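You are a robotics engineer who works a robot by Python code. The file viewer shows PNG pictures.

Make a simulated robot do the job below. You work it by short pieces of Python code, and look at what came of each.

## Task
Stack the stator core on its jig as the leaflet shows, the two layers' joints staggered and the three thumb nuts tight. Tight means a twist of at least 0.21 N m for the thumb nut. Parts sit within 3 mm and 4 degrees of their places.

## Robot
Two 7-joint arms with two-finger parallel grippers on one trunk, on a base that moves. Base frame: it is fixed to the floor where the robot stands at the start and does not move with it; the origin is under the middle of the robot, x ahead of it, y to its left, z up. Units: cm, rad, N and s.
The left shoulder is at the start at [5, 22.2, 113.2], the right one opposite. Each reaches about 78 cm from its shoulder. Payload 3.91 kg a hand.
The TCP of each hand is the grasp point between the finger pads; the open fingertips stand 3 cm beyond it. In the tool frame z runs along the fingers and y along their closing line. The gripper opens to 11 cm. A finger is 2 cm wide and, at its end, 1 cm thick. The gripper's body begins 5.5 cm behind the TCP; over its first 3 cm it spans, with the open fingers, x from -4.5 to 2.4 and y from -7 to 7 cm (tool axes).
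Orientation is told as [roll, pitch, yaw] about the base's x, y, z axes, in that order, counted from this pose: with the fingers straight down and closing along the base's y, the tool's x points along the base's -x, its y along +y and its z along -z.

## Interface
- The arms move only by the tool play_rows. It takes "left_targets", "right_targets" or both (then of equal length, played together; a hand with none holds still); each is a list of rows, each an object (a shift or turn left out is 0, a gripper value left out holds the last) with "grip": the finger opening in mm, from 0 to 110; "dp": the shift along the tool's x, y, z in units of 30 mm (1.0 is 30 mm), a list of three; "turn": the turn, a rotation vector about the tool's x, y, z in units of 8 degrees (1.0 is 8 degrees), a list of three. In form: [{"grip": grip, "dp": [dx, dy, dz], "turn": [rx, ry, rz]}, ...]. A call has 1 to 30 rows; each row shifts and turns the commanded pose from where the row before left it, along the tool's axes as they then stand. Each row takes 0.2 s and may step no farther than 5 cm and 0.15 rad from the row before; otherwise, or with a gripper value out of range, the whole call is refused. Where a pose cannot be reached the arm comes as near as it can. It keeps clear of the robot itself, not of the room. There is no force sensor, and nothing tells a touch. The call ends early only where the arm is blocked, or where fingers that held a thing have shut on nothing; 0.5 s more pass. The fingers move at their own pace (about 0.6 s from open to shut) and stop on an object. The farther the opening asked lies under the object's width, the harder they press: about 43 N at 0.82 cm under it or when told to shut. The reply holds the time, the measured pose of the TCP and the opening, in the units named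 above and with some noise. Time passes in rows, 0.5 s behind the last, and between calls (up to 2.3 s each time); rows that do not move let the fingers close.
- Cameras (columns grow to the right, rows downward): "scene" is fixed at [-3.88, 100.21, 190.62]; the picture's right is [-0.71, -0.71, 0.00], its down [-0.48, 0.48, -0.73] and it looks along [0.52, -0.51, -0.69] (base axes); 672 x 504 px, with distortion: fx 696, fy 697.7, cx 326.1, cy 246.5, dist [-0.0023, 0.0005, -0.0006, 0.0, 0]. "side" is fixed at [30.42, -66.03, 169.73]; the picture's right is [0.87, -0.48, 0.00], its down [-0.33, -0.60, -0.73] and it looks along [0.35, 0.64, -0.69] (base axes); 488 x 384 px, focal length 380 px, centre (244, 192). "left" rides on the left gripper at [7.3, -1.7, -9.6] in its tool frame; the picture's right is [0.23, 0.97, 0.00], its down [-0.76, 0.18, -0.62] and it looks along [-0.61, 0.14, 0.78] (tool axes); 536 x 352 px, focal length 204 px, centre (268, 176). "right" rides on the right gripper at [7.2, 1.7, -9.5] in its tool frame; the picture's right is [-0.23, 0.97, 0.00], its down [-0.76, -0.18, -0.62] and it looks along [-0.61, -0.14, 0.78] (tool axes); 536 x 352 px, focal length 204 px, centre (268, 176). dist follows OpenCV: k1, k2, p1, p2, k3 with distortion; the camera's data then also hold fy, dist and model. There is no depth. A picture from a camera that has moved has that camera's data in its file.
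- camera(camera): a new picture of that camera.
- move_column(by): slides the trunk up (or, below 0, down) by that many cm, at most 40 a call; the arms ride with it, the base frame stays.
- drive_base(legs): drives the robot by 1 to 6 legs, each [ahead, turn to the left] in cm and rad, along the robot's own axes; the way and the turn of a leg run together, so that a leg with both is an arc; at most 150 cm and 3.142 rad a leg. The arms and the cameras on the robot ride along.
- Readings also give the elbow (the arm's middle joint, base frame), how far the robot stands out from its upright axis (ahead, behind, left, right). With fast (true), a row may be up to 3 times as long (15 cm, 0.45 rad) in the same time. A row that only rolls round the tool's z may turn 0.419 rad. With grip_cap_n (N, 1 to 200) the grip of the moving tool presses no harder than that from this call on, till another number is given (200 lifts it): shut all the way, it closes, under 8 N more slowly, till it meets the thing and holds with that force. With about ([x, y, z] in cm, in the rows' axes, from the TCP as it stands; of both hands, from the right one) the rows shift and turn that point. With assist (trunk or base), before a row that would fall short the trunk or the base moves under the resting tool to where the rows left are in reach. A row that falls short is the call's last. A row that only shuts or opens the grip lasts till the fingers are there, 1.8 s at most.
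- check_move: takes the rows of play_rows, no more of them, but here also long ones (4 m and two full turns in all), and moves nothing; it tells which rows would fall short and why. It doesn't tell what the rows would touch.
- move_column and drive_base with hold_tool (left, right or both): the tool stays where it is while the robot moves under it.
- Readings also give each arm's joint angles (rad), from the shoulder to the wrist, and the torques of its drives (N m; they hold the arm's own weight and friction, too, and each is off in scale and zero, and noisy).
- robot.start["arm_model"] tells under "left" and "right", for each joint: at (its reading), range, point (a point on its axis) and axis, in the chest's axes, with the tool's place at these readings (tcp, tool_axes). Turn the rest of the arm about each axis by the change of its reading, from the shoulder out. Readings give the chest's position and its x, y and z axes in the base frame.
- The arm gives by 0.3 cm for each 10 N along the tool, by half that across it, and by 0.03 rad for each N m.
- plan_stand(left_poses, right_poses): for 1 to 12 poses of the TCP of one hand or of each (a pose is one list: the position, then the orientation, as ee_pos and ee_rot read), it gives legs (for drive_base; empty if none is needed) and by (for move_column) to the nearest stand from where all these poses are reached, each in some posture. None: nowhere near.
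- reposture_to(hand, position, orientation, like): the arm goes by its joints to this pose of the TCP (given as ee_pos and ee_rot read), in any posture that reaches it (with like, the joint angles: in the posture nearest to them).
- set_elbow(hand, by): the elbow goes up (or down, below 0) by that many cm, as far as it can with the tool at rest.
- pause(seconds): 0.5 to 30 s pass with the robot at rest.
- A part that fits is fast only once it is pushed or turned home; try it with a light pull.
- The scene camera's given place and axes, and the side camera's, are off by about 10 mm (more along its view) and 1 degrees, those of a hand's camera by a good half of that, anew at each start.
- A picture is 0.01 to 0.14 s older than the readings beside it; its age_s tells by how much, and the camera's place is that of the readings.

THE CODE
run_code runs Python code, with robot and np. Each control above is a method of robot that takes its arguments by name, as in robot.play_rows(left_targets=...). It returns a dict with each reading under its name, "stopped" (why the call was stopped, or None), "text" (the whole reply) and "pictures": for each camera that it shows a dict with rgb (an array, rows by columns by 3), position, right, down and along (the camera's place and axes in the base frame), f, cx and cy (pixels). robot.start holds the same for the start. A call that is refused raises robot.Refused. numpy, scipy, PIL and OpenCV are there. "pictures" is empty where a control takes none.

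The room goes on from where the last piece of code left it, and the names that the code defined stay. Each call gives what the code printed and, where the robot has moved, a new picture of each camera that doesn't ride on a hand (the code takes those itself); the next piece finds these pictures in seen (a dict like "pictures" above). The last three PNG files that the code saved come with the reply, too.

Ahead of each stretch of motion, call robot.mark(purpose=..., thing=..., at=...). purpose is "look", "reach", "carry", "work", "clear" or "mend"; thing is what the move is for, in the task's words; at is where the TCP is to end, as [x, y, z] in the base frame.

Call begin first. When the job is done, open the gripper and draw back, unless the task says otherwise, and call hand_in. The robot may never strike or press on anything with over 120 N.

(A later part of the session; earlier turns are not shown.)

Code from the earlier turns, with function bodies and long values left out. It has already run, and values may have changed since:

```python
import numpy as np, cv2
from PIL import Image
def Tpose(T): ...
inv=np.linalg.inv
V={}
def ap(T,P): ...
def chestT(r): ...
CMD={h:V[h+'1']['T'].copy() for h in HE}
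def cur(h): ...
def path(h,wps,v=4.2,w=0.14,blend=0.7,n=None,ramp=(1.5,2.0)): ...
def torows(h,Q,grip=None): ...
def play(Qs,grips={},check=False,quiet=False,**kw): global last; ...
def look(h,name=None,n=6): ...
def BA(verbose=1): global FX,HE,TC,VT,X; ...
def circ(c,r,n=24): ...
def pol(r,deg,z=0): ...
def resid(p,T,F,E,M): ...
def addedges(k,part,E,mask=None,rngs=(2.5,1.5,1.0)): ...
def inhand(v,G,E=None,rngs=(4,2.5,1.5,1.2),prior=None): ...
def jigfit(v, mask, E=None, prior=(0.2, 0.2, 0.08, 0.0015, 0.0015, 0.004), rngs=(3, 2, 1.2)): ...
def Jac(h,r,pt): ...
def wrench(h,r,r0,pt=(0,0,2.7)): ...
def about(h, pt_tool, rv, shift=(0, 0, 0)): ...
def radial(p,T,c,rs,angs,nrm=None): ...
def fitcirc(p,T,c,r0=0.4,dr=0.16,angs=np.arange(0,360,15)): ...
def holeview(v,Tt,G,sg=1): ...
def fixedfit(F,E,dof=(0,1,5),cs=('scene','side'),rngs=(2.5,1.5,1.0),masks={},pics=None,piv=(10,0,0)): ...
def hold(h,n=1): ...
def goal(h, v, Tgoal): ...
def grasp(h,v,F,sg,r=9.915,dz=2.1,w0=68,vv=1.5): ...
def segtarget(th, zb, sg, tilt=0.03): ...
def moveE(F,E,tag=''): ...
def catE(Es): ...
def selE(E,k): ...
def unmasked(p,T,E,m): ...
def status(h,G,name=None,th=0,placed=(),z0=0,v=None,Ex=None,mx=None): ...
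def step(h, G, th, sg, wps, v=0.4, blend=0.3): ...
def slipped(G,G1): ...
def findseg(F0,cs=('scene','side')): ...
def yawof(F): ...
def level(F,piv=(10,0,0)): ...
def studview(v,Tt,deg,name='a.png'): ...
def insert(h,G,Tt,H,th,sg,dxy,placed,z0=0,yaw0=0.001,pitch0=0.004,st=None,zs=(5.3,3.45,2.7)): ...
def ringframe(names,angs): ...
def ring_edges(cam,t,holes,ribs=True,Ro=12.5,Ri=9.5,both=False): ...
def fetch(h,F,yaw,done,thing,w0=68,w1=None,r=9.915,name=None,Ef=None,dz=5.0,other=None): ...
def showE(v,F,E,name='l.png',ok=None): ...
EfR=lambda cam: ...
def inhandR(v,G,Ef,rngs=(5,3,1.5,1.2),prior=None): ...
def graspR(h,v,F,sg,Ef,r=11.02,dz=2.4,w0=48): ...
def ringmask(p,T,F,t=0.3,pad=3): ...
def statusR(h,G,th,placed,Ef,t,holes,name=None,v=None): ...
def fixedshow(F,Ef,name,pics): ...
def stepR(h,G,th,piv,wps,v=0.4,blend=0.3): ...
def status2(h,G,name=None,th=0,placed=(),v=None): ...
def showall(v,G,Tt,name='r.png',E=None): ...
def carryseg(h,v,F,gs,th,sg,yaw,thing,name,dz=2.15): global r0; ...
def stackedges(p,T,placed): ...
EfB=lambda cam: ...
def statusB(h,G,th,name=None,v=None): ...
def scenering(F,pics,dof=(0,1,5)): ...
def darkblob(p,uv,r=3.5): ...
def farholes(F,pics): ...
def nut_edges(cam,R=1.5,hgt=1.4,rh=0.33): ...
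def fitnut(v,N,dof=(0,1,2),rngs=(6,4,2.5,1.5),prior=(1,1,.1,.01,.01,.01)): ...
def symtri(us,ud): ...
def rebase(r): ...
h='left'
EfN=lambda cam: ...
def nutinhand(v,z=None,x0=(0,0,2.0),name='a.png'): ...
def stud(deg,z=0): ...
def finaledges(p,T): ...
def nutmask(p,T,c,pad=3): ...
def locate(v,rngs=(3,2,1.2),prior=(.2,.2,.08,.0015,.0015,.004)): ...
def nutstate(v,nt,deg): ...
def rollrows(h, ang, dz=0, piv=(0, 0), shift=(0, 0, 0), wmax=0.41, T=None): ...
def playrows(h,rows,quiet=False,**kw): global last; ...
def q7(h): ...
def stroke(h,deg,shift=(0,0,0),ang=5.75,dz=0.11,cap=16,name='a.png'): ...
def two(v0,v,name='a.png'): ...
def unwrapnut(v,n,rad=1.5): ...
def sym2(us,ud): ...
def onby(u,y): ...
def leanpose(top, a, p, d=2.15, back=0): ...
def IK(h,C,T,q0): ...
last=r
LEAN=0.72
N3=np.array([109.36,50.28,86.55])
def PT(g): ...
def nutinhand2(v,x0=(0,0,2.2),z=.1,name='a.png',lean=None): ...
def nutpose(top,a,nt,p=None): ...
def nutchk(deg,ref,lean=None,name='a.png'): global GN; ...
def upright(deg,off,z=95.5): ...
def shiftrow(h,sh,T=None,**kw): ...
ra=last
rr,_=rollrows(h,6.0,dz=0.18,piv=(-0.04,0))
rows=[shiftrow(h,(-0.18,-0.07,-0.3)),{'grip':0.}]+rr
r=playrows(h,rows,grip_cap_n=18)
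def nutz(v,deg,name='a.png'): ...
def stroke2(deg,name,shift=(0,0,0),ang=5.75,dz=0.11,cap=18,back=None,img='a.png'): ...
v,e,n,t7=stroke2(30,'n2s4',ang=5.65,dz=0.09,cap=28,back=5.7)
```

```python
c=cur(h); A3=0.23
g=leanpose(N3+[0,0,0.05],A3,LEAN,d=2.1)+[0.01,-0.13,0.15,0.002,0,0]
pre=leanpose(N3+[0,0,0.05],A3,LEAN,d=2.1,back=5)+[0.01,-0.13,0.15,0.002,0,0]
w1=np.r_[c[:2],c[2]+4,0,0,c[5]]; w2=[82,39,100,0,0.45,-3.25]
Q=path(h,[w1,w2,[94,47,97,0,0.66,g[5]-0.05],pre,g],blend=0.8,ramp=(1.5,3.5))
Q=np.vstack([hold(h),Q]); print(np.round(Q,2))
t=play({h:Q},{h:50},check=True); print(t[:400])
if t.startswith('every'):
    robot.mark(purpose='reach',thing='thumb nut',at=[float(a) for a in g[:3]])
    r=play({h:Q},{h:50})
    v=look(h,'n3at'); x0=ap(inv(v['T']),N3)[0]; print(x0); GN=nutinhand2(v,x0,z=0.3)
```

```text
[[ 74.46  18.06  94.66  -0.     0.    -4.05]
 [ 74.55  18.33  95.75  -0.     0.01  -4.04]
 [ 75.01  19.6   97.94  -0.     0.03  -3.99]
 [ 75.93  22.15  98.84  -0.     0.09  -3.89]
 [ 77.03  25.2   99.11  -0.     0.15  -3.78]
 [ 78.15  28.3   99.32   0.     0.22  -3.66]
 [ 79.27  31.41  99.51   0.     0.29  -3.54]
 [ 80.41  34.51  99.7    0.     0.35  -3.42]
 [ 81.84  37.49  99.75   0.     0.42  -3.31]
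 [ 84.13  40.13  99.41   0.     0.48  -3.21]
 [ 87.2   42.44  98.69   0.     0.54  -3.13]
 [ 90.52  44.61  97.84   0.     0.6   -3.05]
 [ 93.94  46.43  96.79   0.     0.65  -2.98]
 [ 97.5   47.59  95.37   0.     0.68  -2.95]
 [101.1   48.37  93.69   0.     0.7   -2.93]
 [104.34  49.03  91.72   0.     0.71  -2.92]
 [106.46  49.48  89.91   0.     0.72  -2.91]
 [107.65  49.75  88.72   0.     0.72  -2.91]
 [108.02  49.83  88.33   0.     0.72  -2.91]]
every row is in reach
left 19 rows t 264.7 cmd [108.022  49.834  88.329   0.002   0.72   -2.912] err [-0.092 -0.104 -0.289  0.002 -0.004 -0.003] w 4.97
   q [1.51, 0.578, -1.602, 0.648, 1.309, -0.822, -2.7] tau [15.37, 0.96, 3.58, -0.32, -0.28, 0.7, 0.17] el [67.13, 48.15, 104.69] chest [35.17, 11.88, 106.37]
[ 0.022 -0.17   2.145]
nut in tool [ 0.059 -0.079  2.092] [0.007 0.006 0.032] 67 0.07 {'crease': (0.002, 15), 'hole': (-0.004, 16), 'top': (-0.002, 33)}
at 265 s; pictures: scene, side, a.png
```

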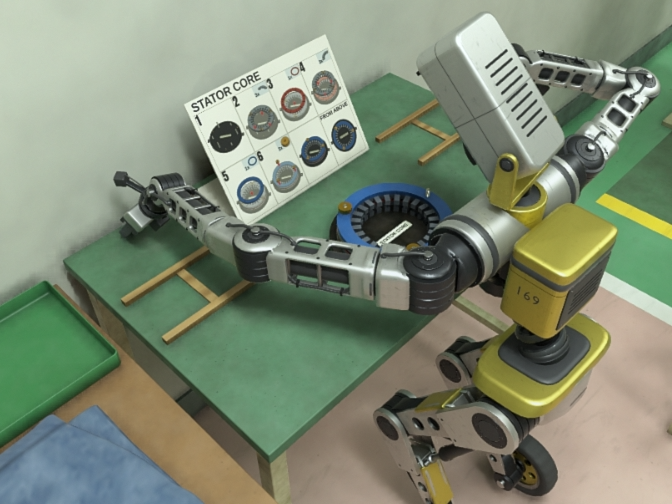

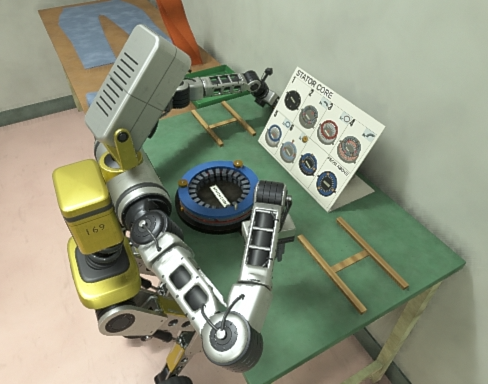

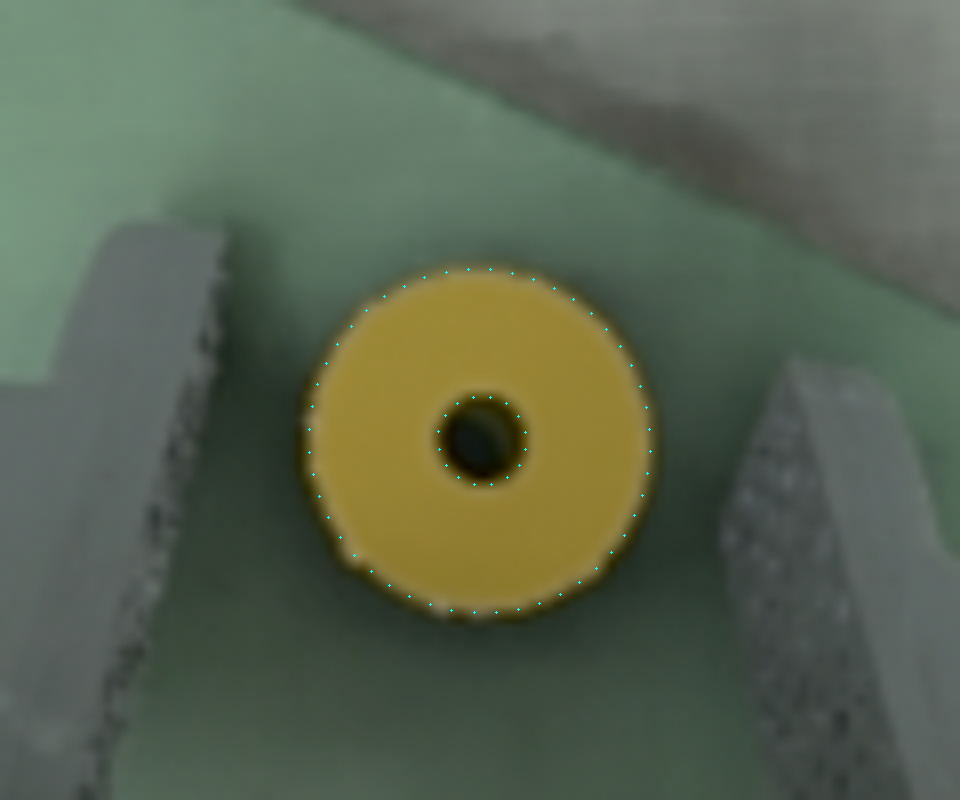

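```python
nt=np.array([0.05,-0.04,2.11]); A2=-1.25
hv=nutpose(stud(-90,8.2)+[0.1,0.05,0],A2,nt); c=cur(h)
Q=path(h,[c+[-1.8,-0.4,3.5,0,0,0],[85,41,98.5,0,LEAN,c[5]-0.25],hv+[1,3,2.2,0,0,0.08],hv],blend=1.0)
dn=nutpose(stud(-90,6.1),A2,nt)
print(IK(h,chestT(last),PT(dn),np.array([1.948, 0.417, -1.703, 2.314, 1.206, -1.691, -2.089])))
t=play({h:np.vstack([Q,[dn]])},check=True); print(t[:400])
if t.startswith('every'):
    r=playrows(h,[{'grip':0.}],grip_cap_n=25)
    assert 2.6<r['left_grip_width']<3.1
    robot.mark(purpose='carry',thing='thumb nut',at=[float(a) for a in dn[:3]])
    r=play({h:Q})
    v=look(h,'n3hov',n=10); Image.fromarray(v['p']['rgb']).resize((1072,704),Image.LANCZOS).save('b.png')
    GN=nutinhand2(v,nt,z=0.05); rf=last; v,e=nutchk(-90,rf)
```

```text
(array([ 1.64 ,  0.374, -1.526,  2.297,  1.153, -1.052, -2.303]), np.float64(1.5865094032250138e-05), array([ 69.358,  42.205, 108.417]))
every row is in reach
left 1 rows t 265.9 cmd [108.022  49.834  88.329   0.002   0.72   -2.912] err [-0.072 -0.094 -0.289  0.002 -0.003  0.003] w 2.88 q7 -2.686 tau [15.24, 0.1, 4.02, -1.06, -0.15, 0.62, 0.03]
left 19 rows t 270.2 cmd [64.544  2.897 96.712  0.     0.72  -4.392] err [ 0.156  0.193 -0.042  0.001 -0.003  0.003] w 2.88
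   q [1.794, 0.386, -1.569, 2.281, 1.267, -0.969, -2.295] tau [9.19, 0.12, 5.47, -1.66, -0.55, 0.52, 0.13] el [68.6, 43.02, 112.71] chest [35.16, 11.89, 106.36]
nut in tool [ 0.016 -0.04   2.089] [0.008 0.008 0.035] 51 0.118 {'crease': (0.0, 10), 'hole': (-0.008, 16), 'top': (-0.002, 22)}
nut in tool [ 0.015 -0.04   2.09 ] [0.007 0.007 0.026] 51 0.118 {'crease': (0.0, 10), 'hole': (-0.008, 16), 'top': (-0.001, 22)}
jig d [ 0.071  0.006 -0.09  -0.     0.     0.006] sd [0.008 0.01  0.015 0.001 0.001 0.001] 156 0.105 {'btip': (-0.012, 13), 'rim': (0.07, 9), 'bside': (0.002, 64), 'uouttop': (-0.003, 64)}
tool [-0.299 -9.442  9.911  0.002  0.717  1.892] nut bottom off [0.169 0.26  6.844] by readings [0.248 0.267 6.755] wrench [0. 0. 0. 0. 0. 0.]
at 270 s; pictures: scene, side, b.png, a.png
```

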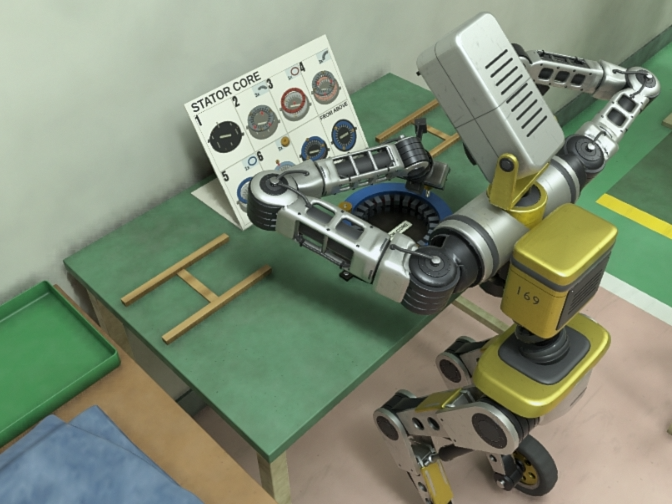

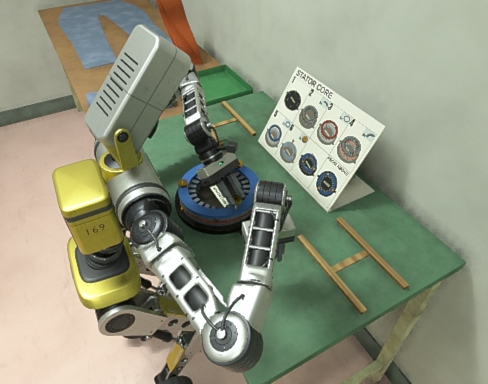

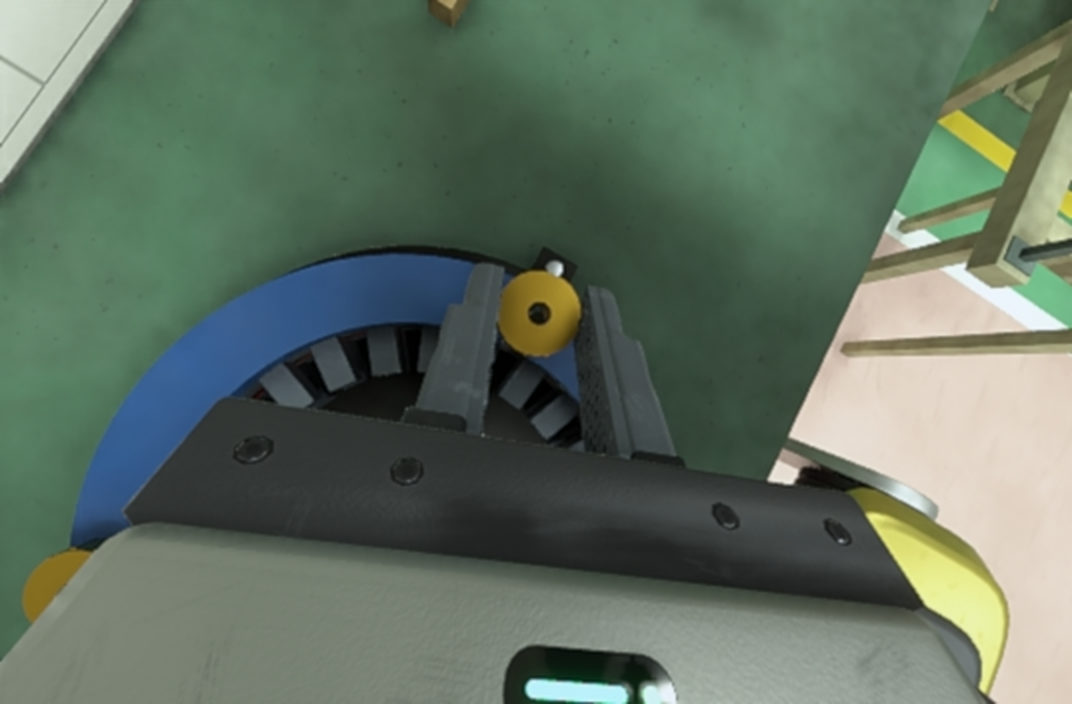

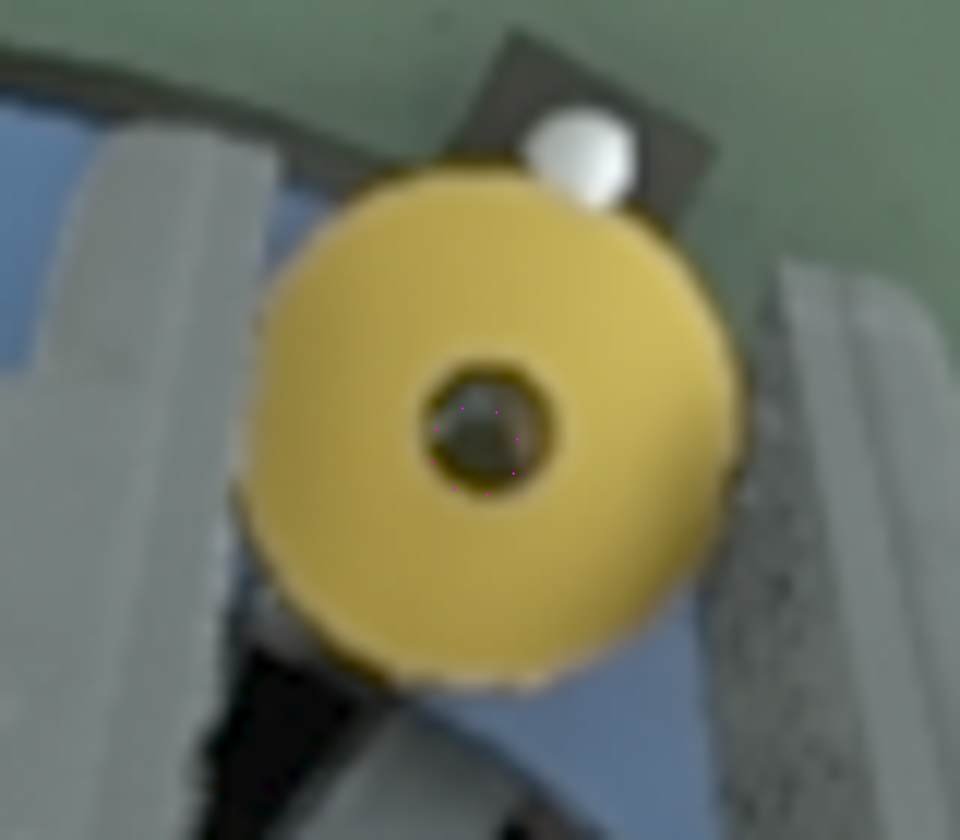

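```python
c=cur(h)
Q=path(h,[c+[-0.17,-0.26,-0.4,0,0.003,0],c+[-0.17,-0.26,-1.15,0,0.003,0]],v=0.4,blend=0.3)
r=play({h:Q}); v,e=nutchk(-90,rf)
```

```text
left 5 rows t 271.6 cmd [64.374  2.637 95.562 -0.     0.723 -4.392] err [ 0.146  0.153 -0.042  0.    -0.    -0.001] w 2.87
   q [1.765, 0.374, -1.595, 2.288, 1.203, -0.958, -2.267] tau [9.75, -0.71, 5.43, -0.56, -0.32, 0.86, 0.17] el [69.04, 42.02, 111.87] chest [35.18, 11.89, 106.35]
nut in tool [ 0.019 -0.041  2.111] [0.007 0.007 0.029] 51 0.075 {'crease': (-0.01, 10), 'hole': (-0.003, 16), 'top': (-0.002, 22)}
jig d [ 0.097 -0.026 -0.119  0.001 -0.     0.006] sd [0.007 0.013 0.016 0.001 0.001 0.001] 150 0.102 {'btip': (-0.021, 12), 'rim': (0.08, 7), 'bside': (-0.001, 59), 'uouttop': (-0.003, 66)}
tool [-0.525 -9.709  8.656  0.001  0.724  1.887] nut bottom off [-0.048 -0.045  5.587] by readings [ 0.057 -0.066  5.468] wrench [-2.972  0.016  0.228 -0.082 -0.145  0.142]
at 272 s; pictures: scene, side, a.png
```

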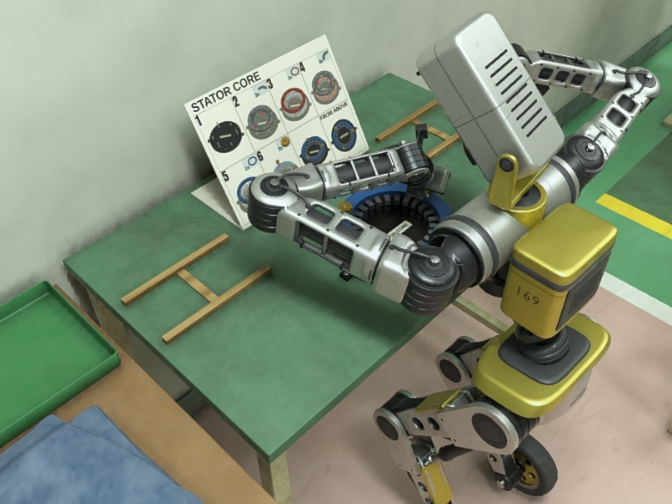

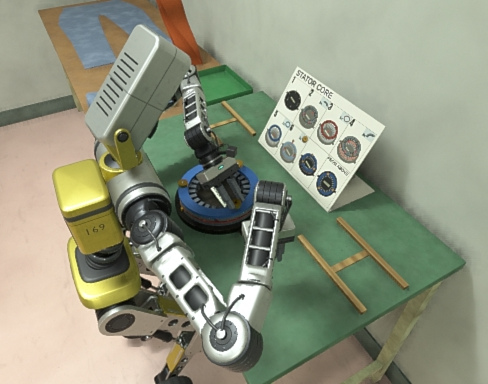

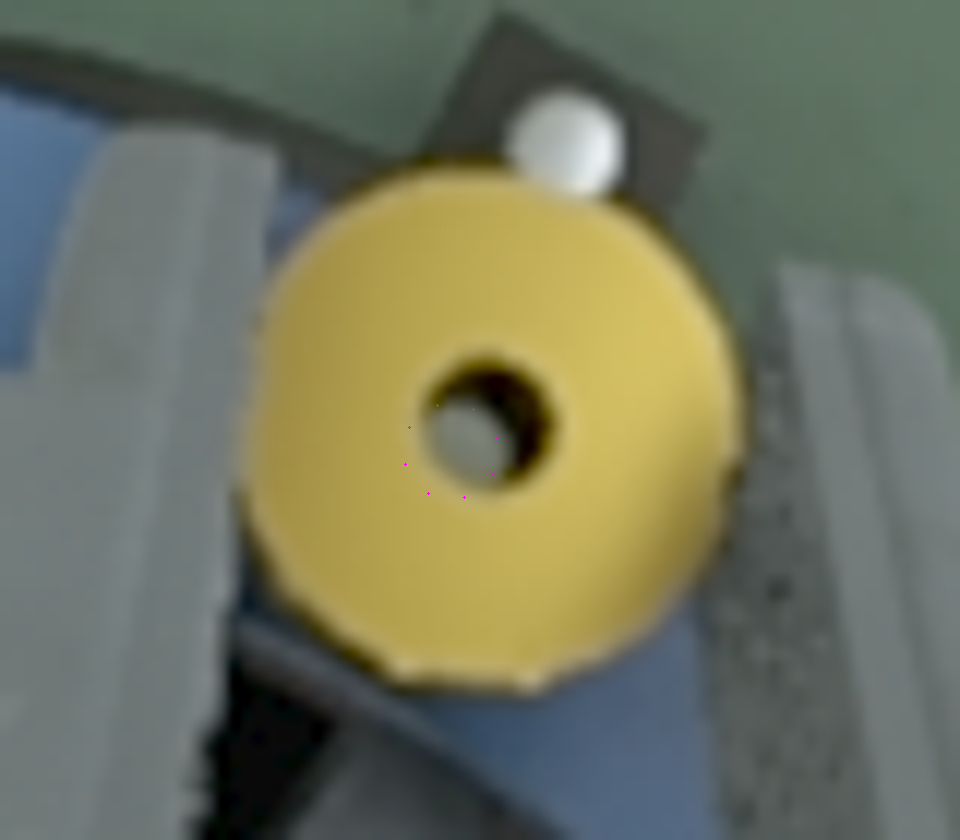

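```python
rf2=last; c=cur(h)
Q=path(h,[c+[0.03,0.01,-1.05,0,0,0]],v=0.45)
r=play({h:Q}); v,e=nutchk(-90,rf); print(wrench(h,last,rf2))
```

```text
left 5 rows t 273.2 cmd [64.404  2.647 94.512 -0.     0.723 -4.392] err [ 0.096  0.103  0.308 -0.009  0.007 -0.002] w 2.74
   q [1.745, 0.368, -1.614, 2.293, 1.154, -0.958, -2.244] tau [7.92, -2.08, 3.28, 0.9, 0.62, 0.71, 0.15] el [68.83, 42.14, 111.09] chest [35.17, 11.91, 106.36]
nut in tool [-0.03  -0.034  1.922] [0.01  0.012 0.05 ] 48 0.238 {'crease': (0.012, 9), 'hole': (-0.019, 16), 'top': (-0.002, 20)}
jig d [ 0.174 -0.053  0.     0.001 -0.     0.005] sd [0.007 0.013 0.015 0.002 0.001 0.001] 144 0.114 {'btip': (-0.022, 12), 'rim': (0.073, 8), 'bside': (-0.004, 56), 'uouttop': (-0.004, 62)}
tool [-0.468 -9.742  7.851 -0.007  0.73   1.888] nut bottom off [-0.02   0.064  4.899] by readings [0.162 0.015 4.898] wrench [-5.614 -0.338 -5.274  0.032 -0.092  0.106]
[-2.675 -0.41  -5.62   0.1    0.039 -0.028]
at 273 s; pictures: scene, side, a.png
```

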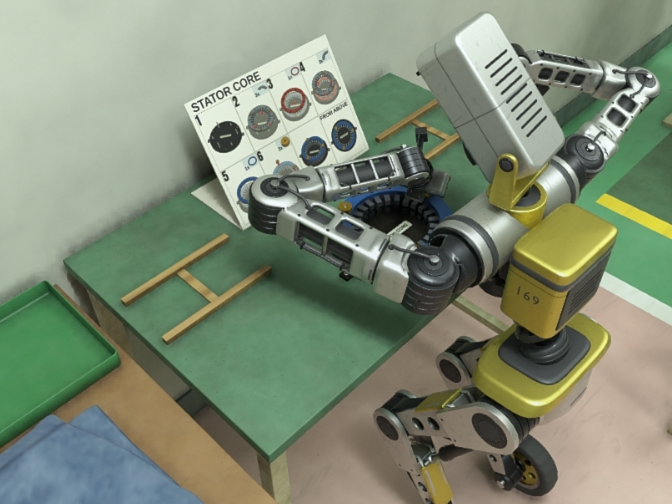

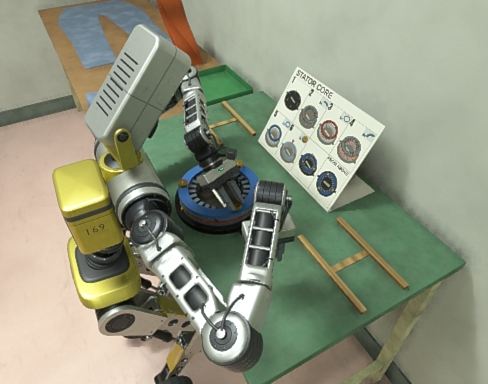

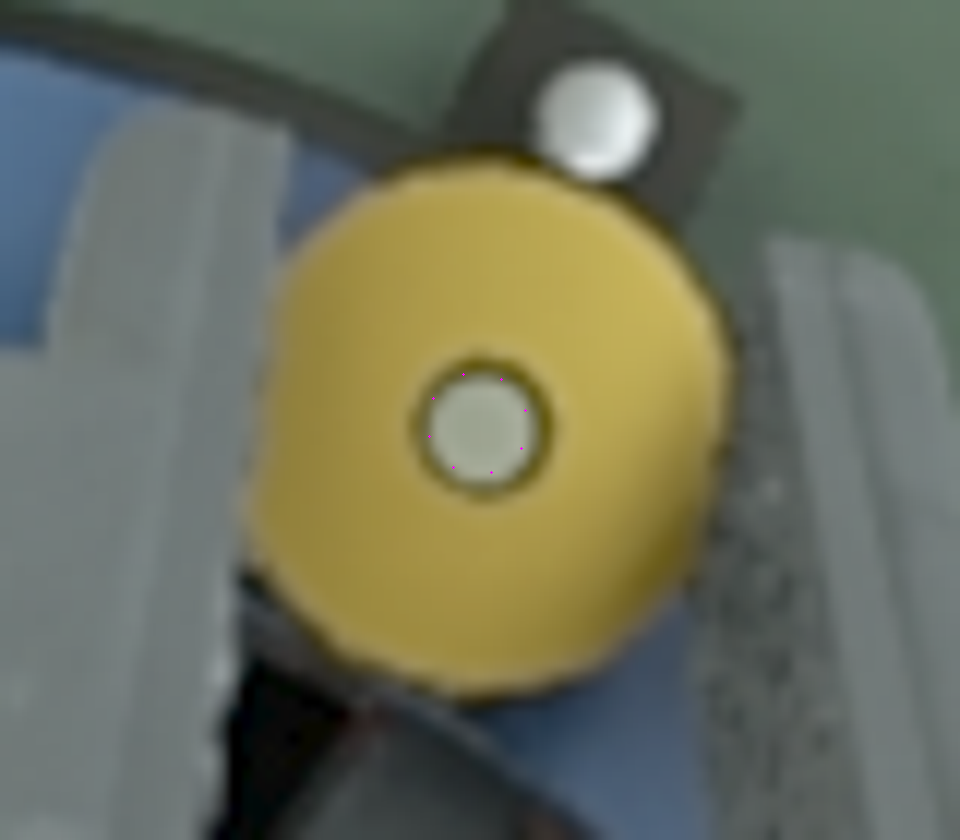

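```python
c=cur(h); s=stud(-90); g=np.r_[s[0]+0.0,s[1]-0.08,95.28,0,0,c[5]+0.25]
qk,_,el=IK(h,chestT(last),PT(g),np.array(last['left_joint angles'])); print(qk,el)
Q=np.vstack([hold(h),path(h,[g],w=0.145,ramp=(1.0,0.01))])
rows=torows(h,Q,44)+rollrows(h,-(2.95-qk[6]),T=PT(g))[0]
t=robot.check_move(left_targets=rows)['text']; print(t[:400])
if t.startswith('every'):
    robot.mark(purpose='work',thing='thumb nut',at=[float(a) for a in g[:3]])
    r=playrows(h,rows); print(r['left_joint angles'],r['left_elbow'],r["left joints allow a turn about the tool's z of"])
    v=look(h,'n3s1o'); e,n=nutz(v,-90)
```

```text
[ 1.828 -0.043 -1.529  1.716  1.83  -1.564 -2.351] [ 69.319  29.955 113.97 ]
every row is in reach
left 21 rows t 278.1 cmd [64.933  1.424 95.28   0.     0.     1.16 ] err [-0.083  0.046 -0.11  -0.     0.002 -0.003] w 4.41 q7 2.581 tau [8.17, 5.36, 2.71, -4.56, 0.06, 0.06, 0.18]
[2.435, -0.18, -2.042, 1.716, 2.492, -1.025, 2.581] [59.61, 26.18, 127.87] [5.934, -0.524]
nut in tool [-0.083 -0.012  2.058] [0.015 0.008 0.023] 67 0.233 {'crease': (0.002, 21), 'hole': (-0.013, 16), 'top': (-0.015, 27)}
jig d [ 0.162  0.031 -0.055 -0.006  0.004  0.005] sd [0.023 0.02  0.021 0.002 0.002 0.002] 152 0.192 {'btip': (0.031, 3), 'rim': (0.016, 19), 'uintop': (0.002, 21), 'bside': (0.024, 35), 'lab': (0.044, 31), 'uouttop': (-0.003, 37)}
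tool off stud [-0.14  -0.102  8.271] rpy [-0.001 -0.006  1.156] nut bottom (on the axis) [-0.081  0.016  4.658] (by size) [-0.088 -0.021  4.713]
at 278 s; pictures: scene, side, a.png
```

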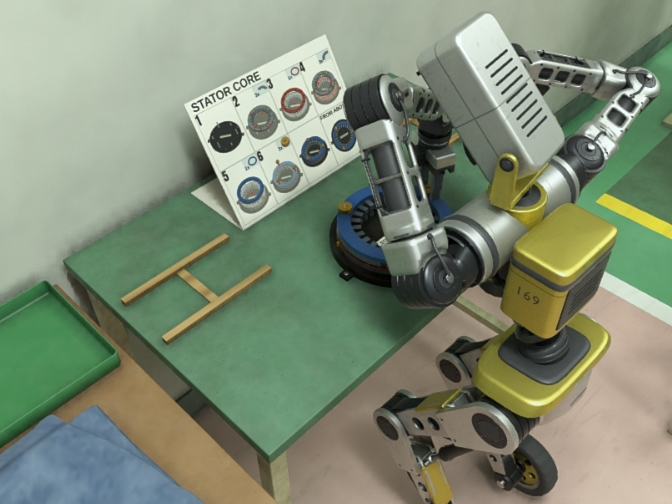

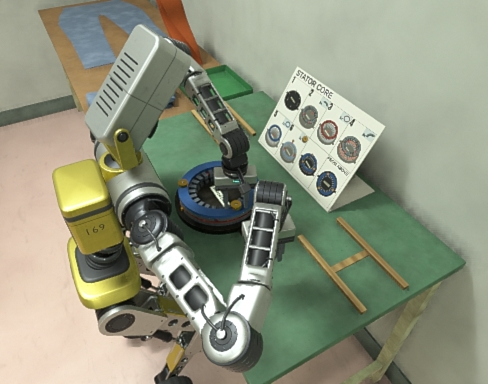

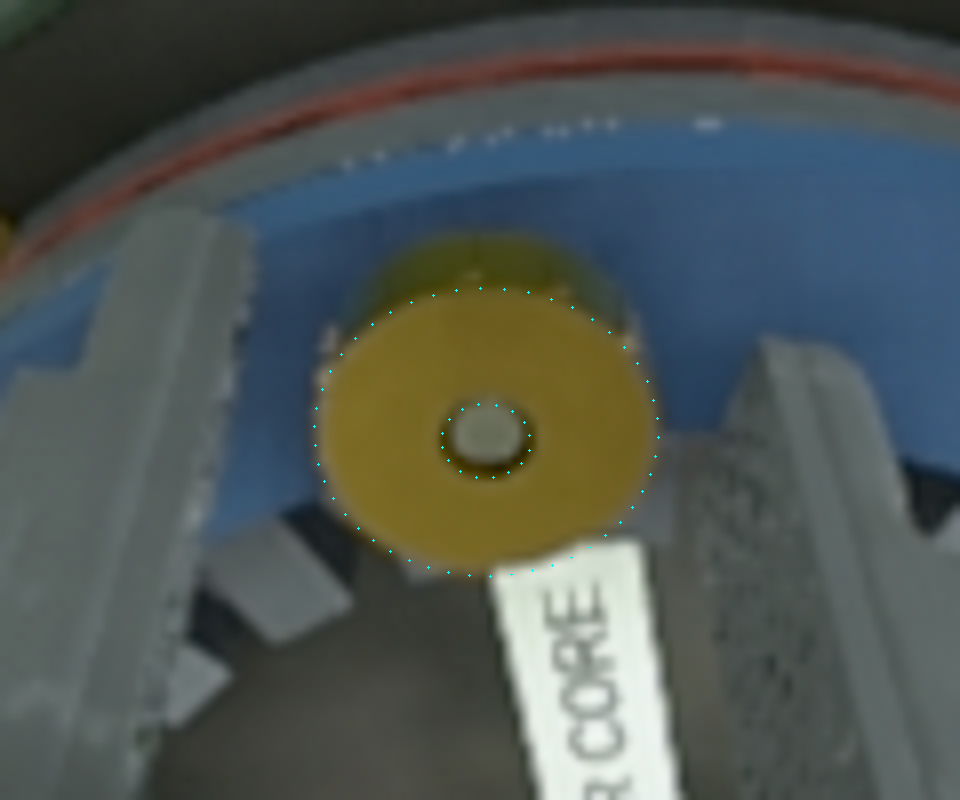

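```python
ra=last
rr,_=rollrows(h,5.8,dz=0.17,piv=(-0.04,0),shift=(0.03,0.03,0))
rows=[{'grip':0.}]+rr
t=robot.check_move(left_targets=rows)['text']; print(t[:300])
if t.startswith('every'):
    r=playrows(h,rows,grip_cap_n=18); print(r['left_joint angles'],r['left_elbow'],r["left joints allow a turn about the tool's z of"])
    v=look(h,'n3s1'); e,n=nutz(v,-90)
```

```text
every row is in reach
left 17 rows t 283.0 cmd [64.982  1.45  95.11   0.     0.    -4.64 ] err [ 0.028  0.06   0.1    0.002  0.006 -0.002] w 2.73 q7 -2.836 tau [9.26, 2.35, 4.6, -0.43, 0.09, -0.69, 0.04]
[1.74, -0.044, -1.461, 1.721, 1.754, -1.639, -2.836] [69.66, 29.86, 111.64] [0.175, -6.283]
nut in tool [-0.024  0.011  2.059] [0.02  0.014 0.025] 45 0.495 {'crease': (-0.022, 13), 'hole': (0.052, 16), 'top': (-0.016, 13)}
jig d [ 0.061  0.168  0.099 -0.015 -0.005  0.005] sd [0.025 0.018 0.024 0.004 0.003 0.003] 161 0.255 {'btip': (-0.061, 16), 'rim': (0.032, 19), 'uintop': (0.007, 28), 'bside': (0.032, 48), 'lab': (0.023, 11), 'uouttop': (-0.014, 33)}
tool off stud [ 0.02  -0.188  8.163] rpy [ 0.006 -0.011  1.637] nut bottom (on the axis) [-0.046 -0.014  4.407] (by size) [-0.005 -0.143  4.605]
at 283 s; pictures: scene, side, a.png
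```

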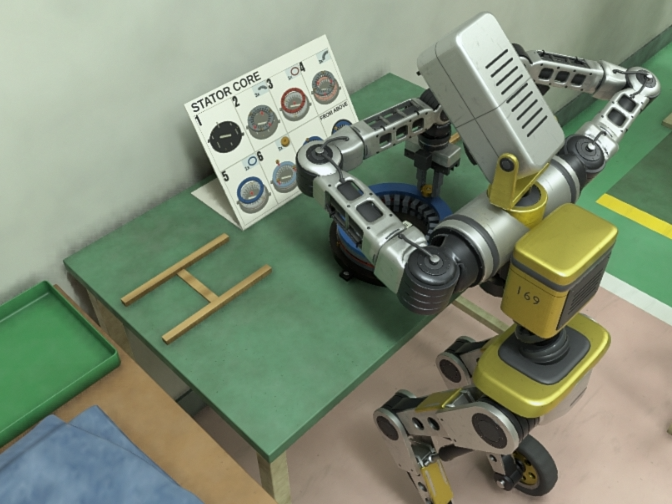

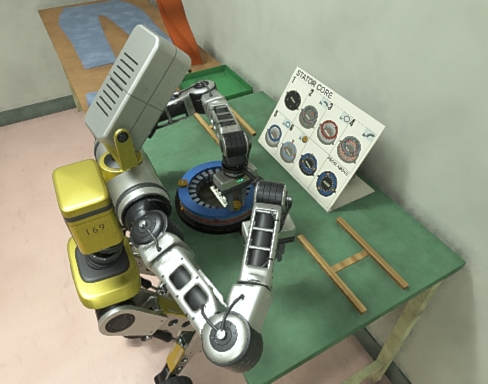

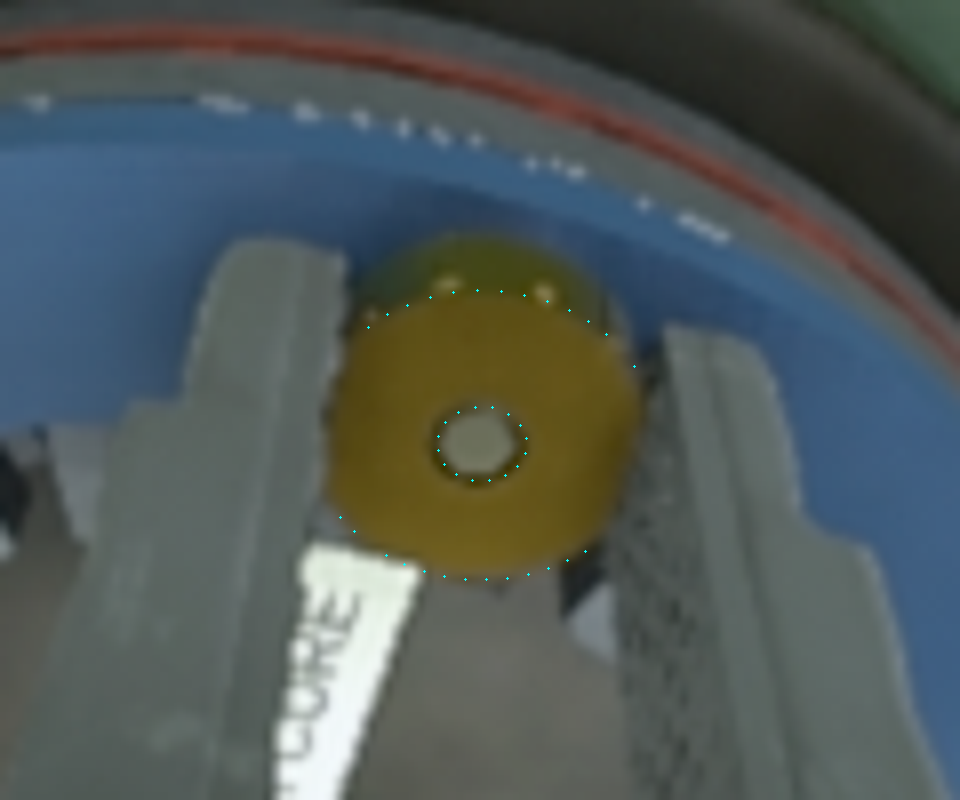

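```python
def stroke3(deg,name,back,ang,shift=(0,0,0),dz=0.115,cap=18,img='a.png'):
    rr,_=rollrows(h,-back,shift=shift)
    ra=playrows(h,[{'grip':42.}]+rr,quiet=True); assert not ra['stopped']; V[name+'o']=look(h)
    rr,_=rollrows(h,ang,dz=dz,piv=(-0.04,0))
    playrows(h,[{'grip':0.}]+rr,grip_cap_n=cap); print('  from q7',ra[h+'_joint angles'][6],'elbow',ra[h+'_elbow'],last[h+'_elbow'],'free tau7',ra[h+'_joint torques'][6])
    v=look(h,name); e,n=nutz(v,deg,img); return v,e,n,last[h+'_joint torques'][6]
v,e,n,t7=stroke3(-90,'n3s2',5.82,5.82,shift=(0,0.03,0),img='b.png')
if t7>-0.04 and not last['stopped']: v,e,n,t7=stroke3(-90,'n3s3',5.82,5.82)
```

```text
left 17 rows t 291.6 cmd [65.     1.478 94.995  0.     0.    -4.64 ] err [ 0.04  -0.068 -0.125  0.003  0.    -0.009] w 2.93 q7 -2.84 tau [10.51, 2.11, 5.38, -1.93, -0.38, -0.54, 0.04]
  from q7 2.623 elbow [60.36, 26.65, 127.34] [69.58, 29.93, 111.53] free tau7 0.14
nut in tool [-0.004 -0.012  2.058] [0.017 0.011 0.023] 49 0.388 {'crease': (-0.017, 15), 'hole': (-0.032, 16), 'top': (0.002, 15)}
jig d [ 0.095  0.094 -0.004 -0.022 -0.009  0.004] sd [0.021 0.016 0.021 0.003 0.002 0.002] 149 0.234 {'btip': (-0.056, 12), 'rim': (0.018, 20), 'uintop': (0.007, 26), 'bside': (0.027, 43), 'lab': (0.052, 11), 'uouttop': (-0.015, 31)}
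tool off stud [ 0.032 -0.159  7.972] rpy [ 0.01  -0.021  1.632] nut bottom (on the axis) [-0.014 -0.004  4.252] (by size) [ 0.019 -0.112  4.415]
left 17 rows t 300.3 cmd [65.018  1.475 94.88   0.     0.    -4.64 ] err [-0.088 -0.135 -0.12   0.001  0.005 -0.008] w 2.71 q7 -2.84 tau [10.5, 3.43, 5.01, -1.18, -0.22, -1.3, 0.04]
  from q7 2.653 elbow [61.05, 26.96, 127.22] [69.81, 29.86, 111.68] free tau7 0.07
nut in tool [-0.158 -0.017  2.054] [0.014 0.012 0.02 ] 46 0.392 {'crease': (-0.003, 14), 'hole': (-0.042, 16), 'top': (-0.009, 13)}
jig d [ 0.02   0.133 -0.006 -0.022 -0.01   0.007] sd [0.021 0.015 0.02  0.003 0.002 0.002] 148 0.215 {'btip': (-0.047, 14), 'rim': (0.012, 20), 'uintop': (0.008, 27), 'bside': (0.016, 41), 'lab': (0.052, 9), 'uouttop': (-0.014, 31)}
tool off stud [ 0.019 -0.248  7.792] rpy [ 0.009 -0.018  1.629] nut bottom (on the axis) [-0.008 -0.002  4.165] (by size) [ 0.007 -0.054  4.241]
at 300 s; pictures: scene, side, b.png, a.png
```

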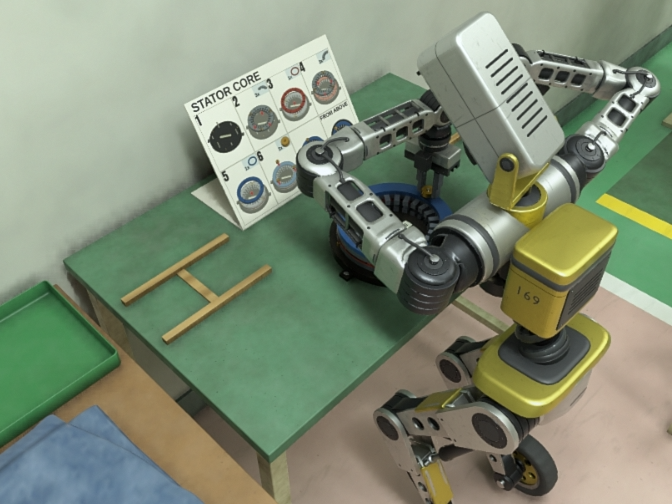

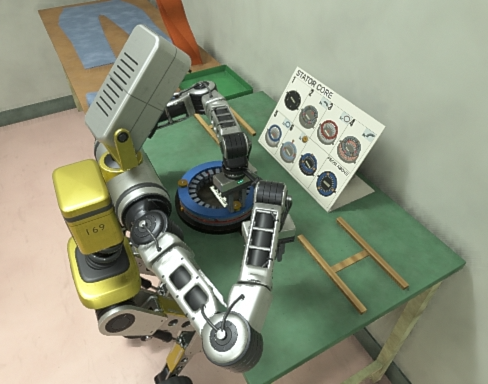

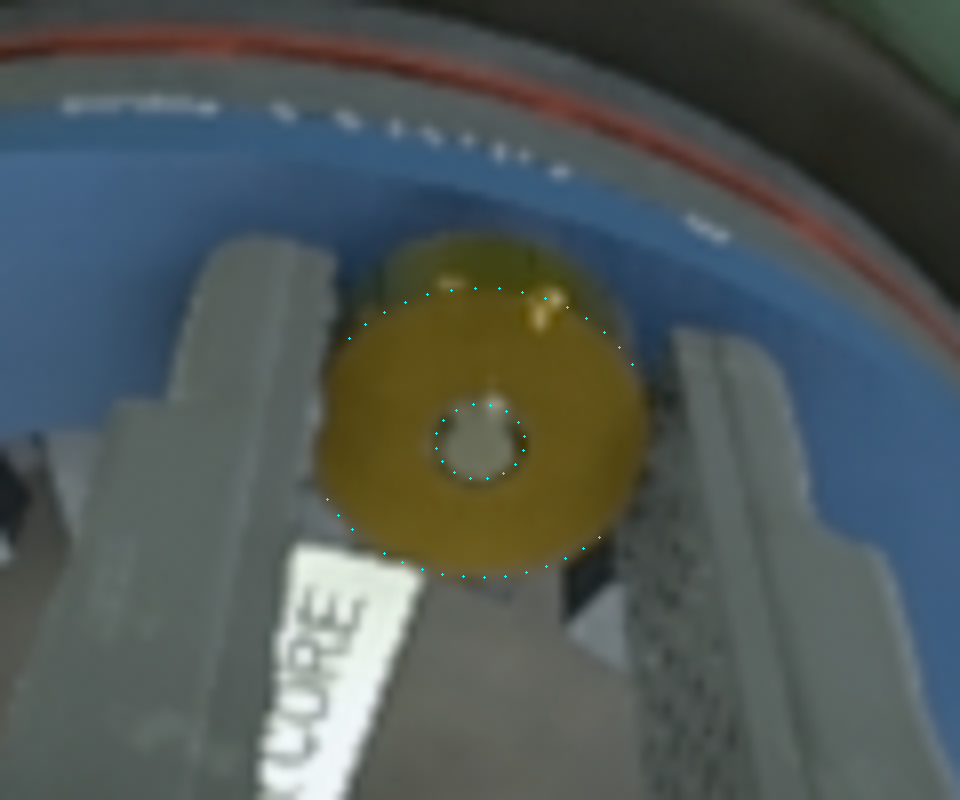

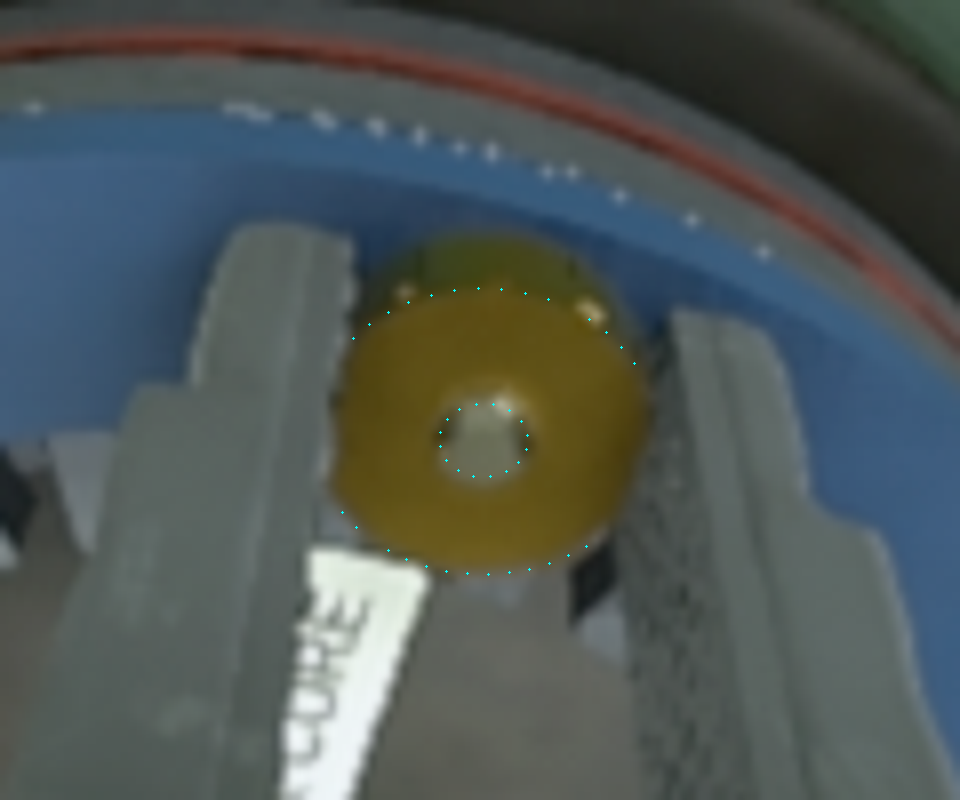

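```python
v,e,n,t7=stroke3(-90,'n3s4',5.9,5.82,shift=(0,0.05,0),dz=0.09,cap=28)
two(V['n3s4o'],v,'b.png'); print(last["left joints allow a turn about the tool's z of"])
```

```text
left 17 rows t 309.0 cmd [65.036  1.523 94.79   0.     0.    -4.56 ] err [-0.136  0.087 -0.09   0.005  0.004 -0.008] w 2.85 q7 -2.758 tau [10.68, 3.01, 5.52, -1.73, -0.41, -0.38, 0.08]
  from q7 2.735 elbow [61.33, 26.97, 127.09] [70.15, 29.66, 111.33] free tau7 0.14
nut in tool [ 0.014 -0.022  2.063] [0.023 0.014 0.033] 48 0.304 {'crease': (-0.008, 15), 'hole': (-0.047, 15), 'top': (-0.017, 15)}
jig d [ 0.054  0.199  0.046 -0.02  -0.011  0.006] sd [0.017 0.015 0.025 0.002 0.002 0.002] 156 0.24 {'btip': (-0.059, 16), 'rim': (0.01, 21), 'uintop': (0.009, 30), 'bside': (0.022, 50), 'lab': (0.064, 2), 'uouttop': (-0.012, 31)}
tool off stud [ 0.034 -0.067  7.715] rpy [ 0.012 -0.018  1.711] nut bottom (on the axis) [0.009 0.003 4.077] (by size) [ 0.028 -0.044  4.152]
[0.175, -6.109]
at 309 s; pictures: scene, side, a.png, b.png
```

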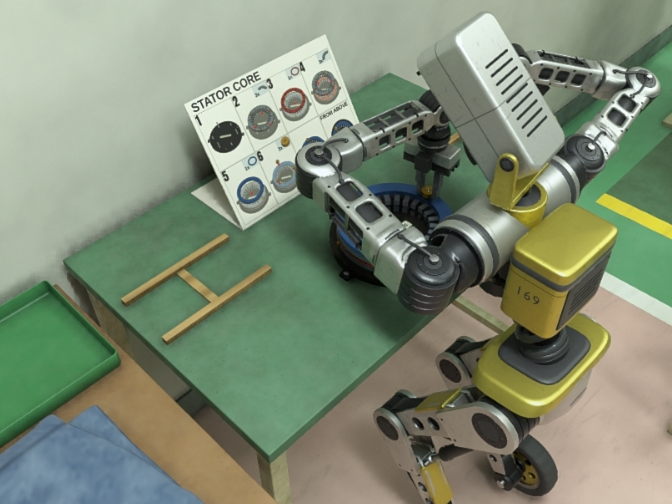

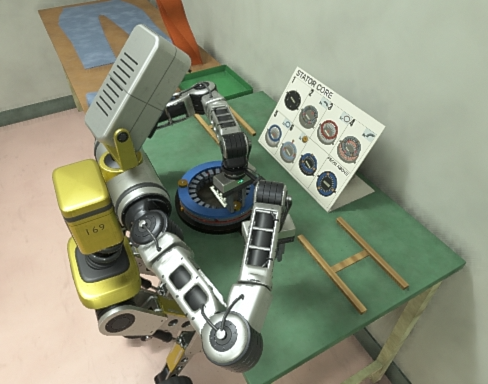

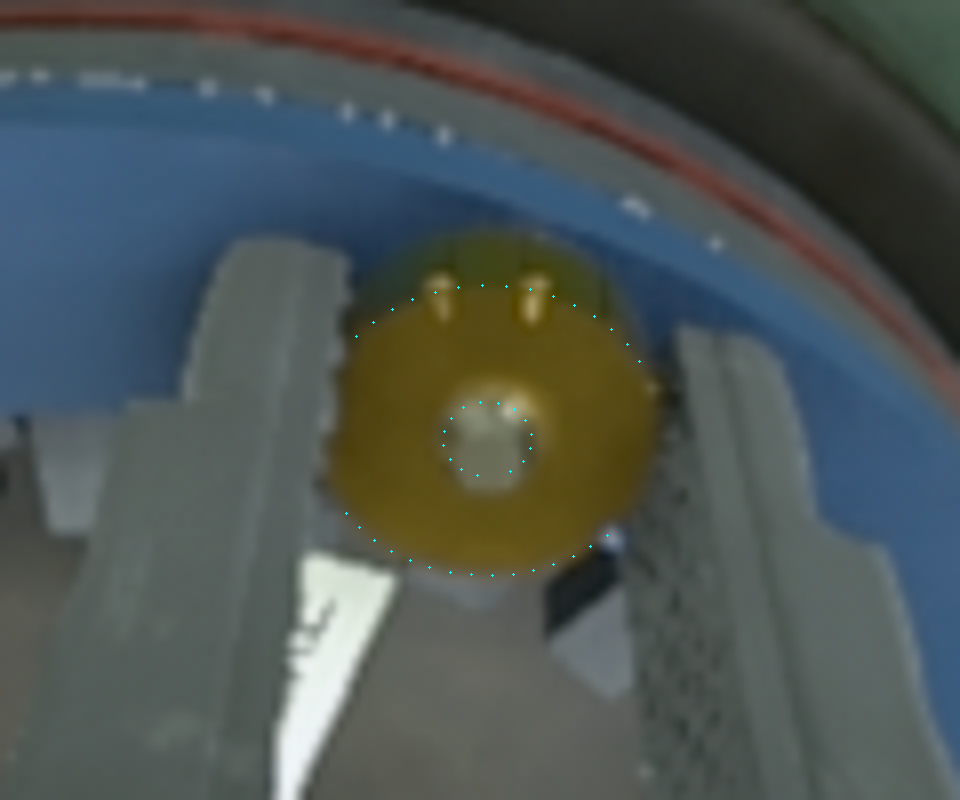

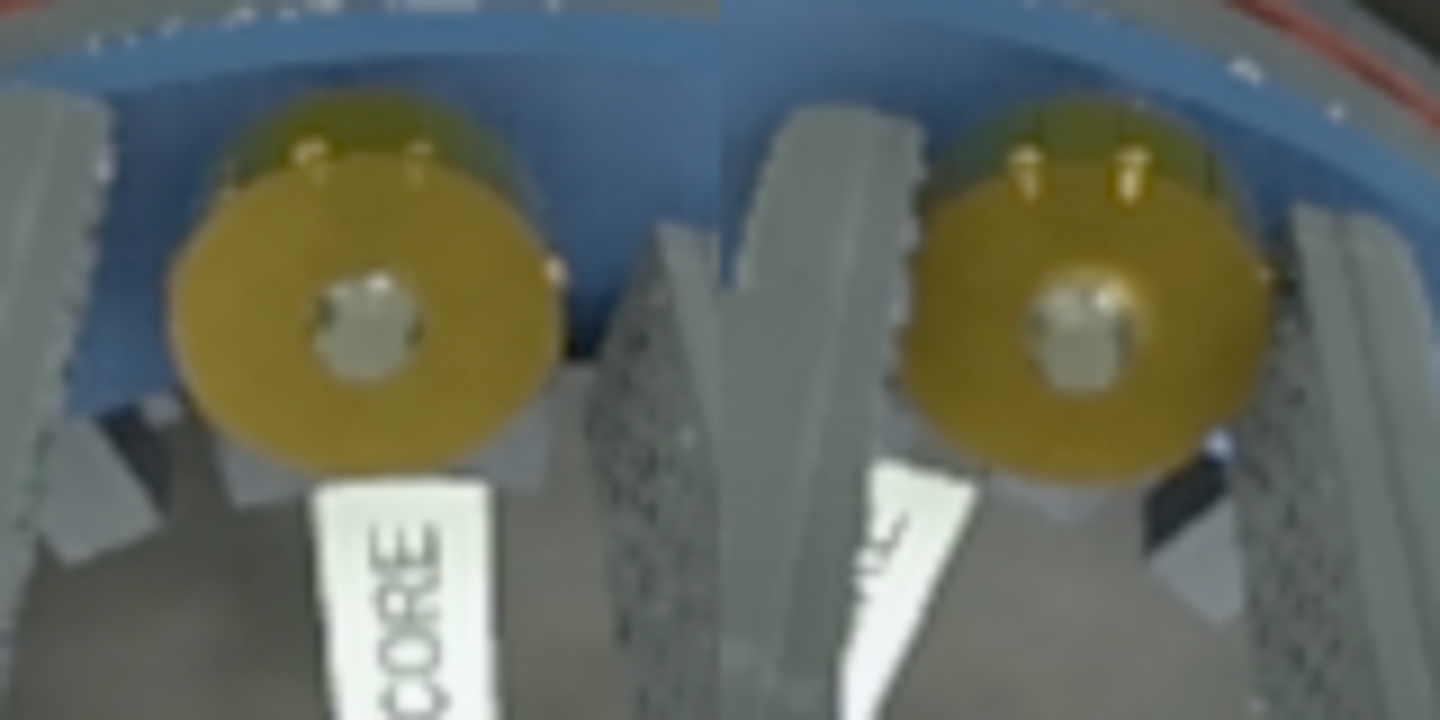

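```python
v0=v
rr,_=rollrows(h,0.17,piv=(-0.04,0))
r=playrows(h,rr)
v=look(h,'n3s4b'); two(v0,v)
```

```text
left 1 rows t 309.8 cmd [65.029  1.523 94.79   0.     0.    -4.73 ] err [-0.129  0.057 -0.11   0.     0.002  0.005] w 2.7 q7 -2.913 tau [11.18, 2.29, 5.4, -1.57, -0.44, -0.54, -0.09]
at 310 s; pictures: scene, side, a.png
```

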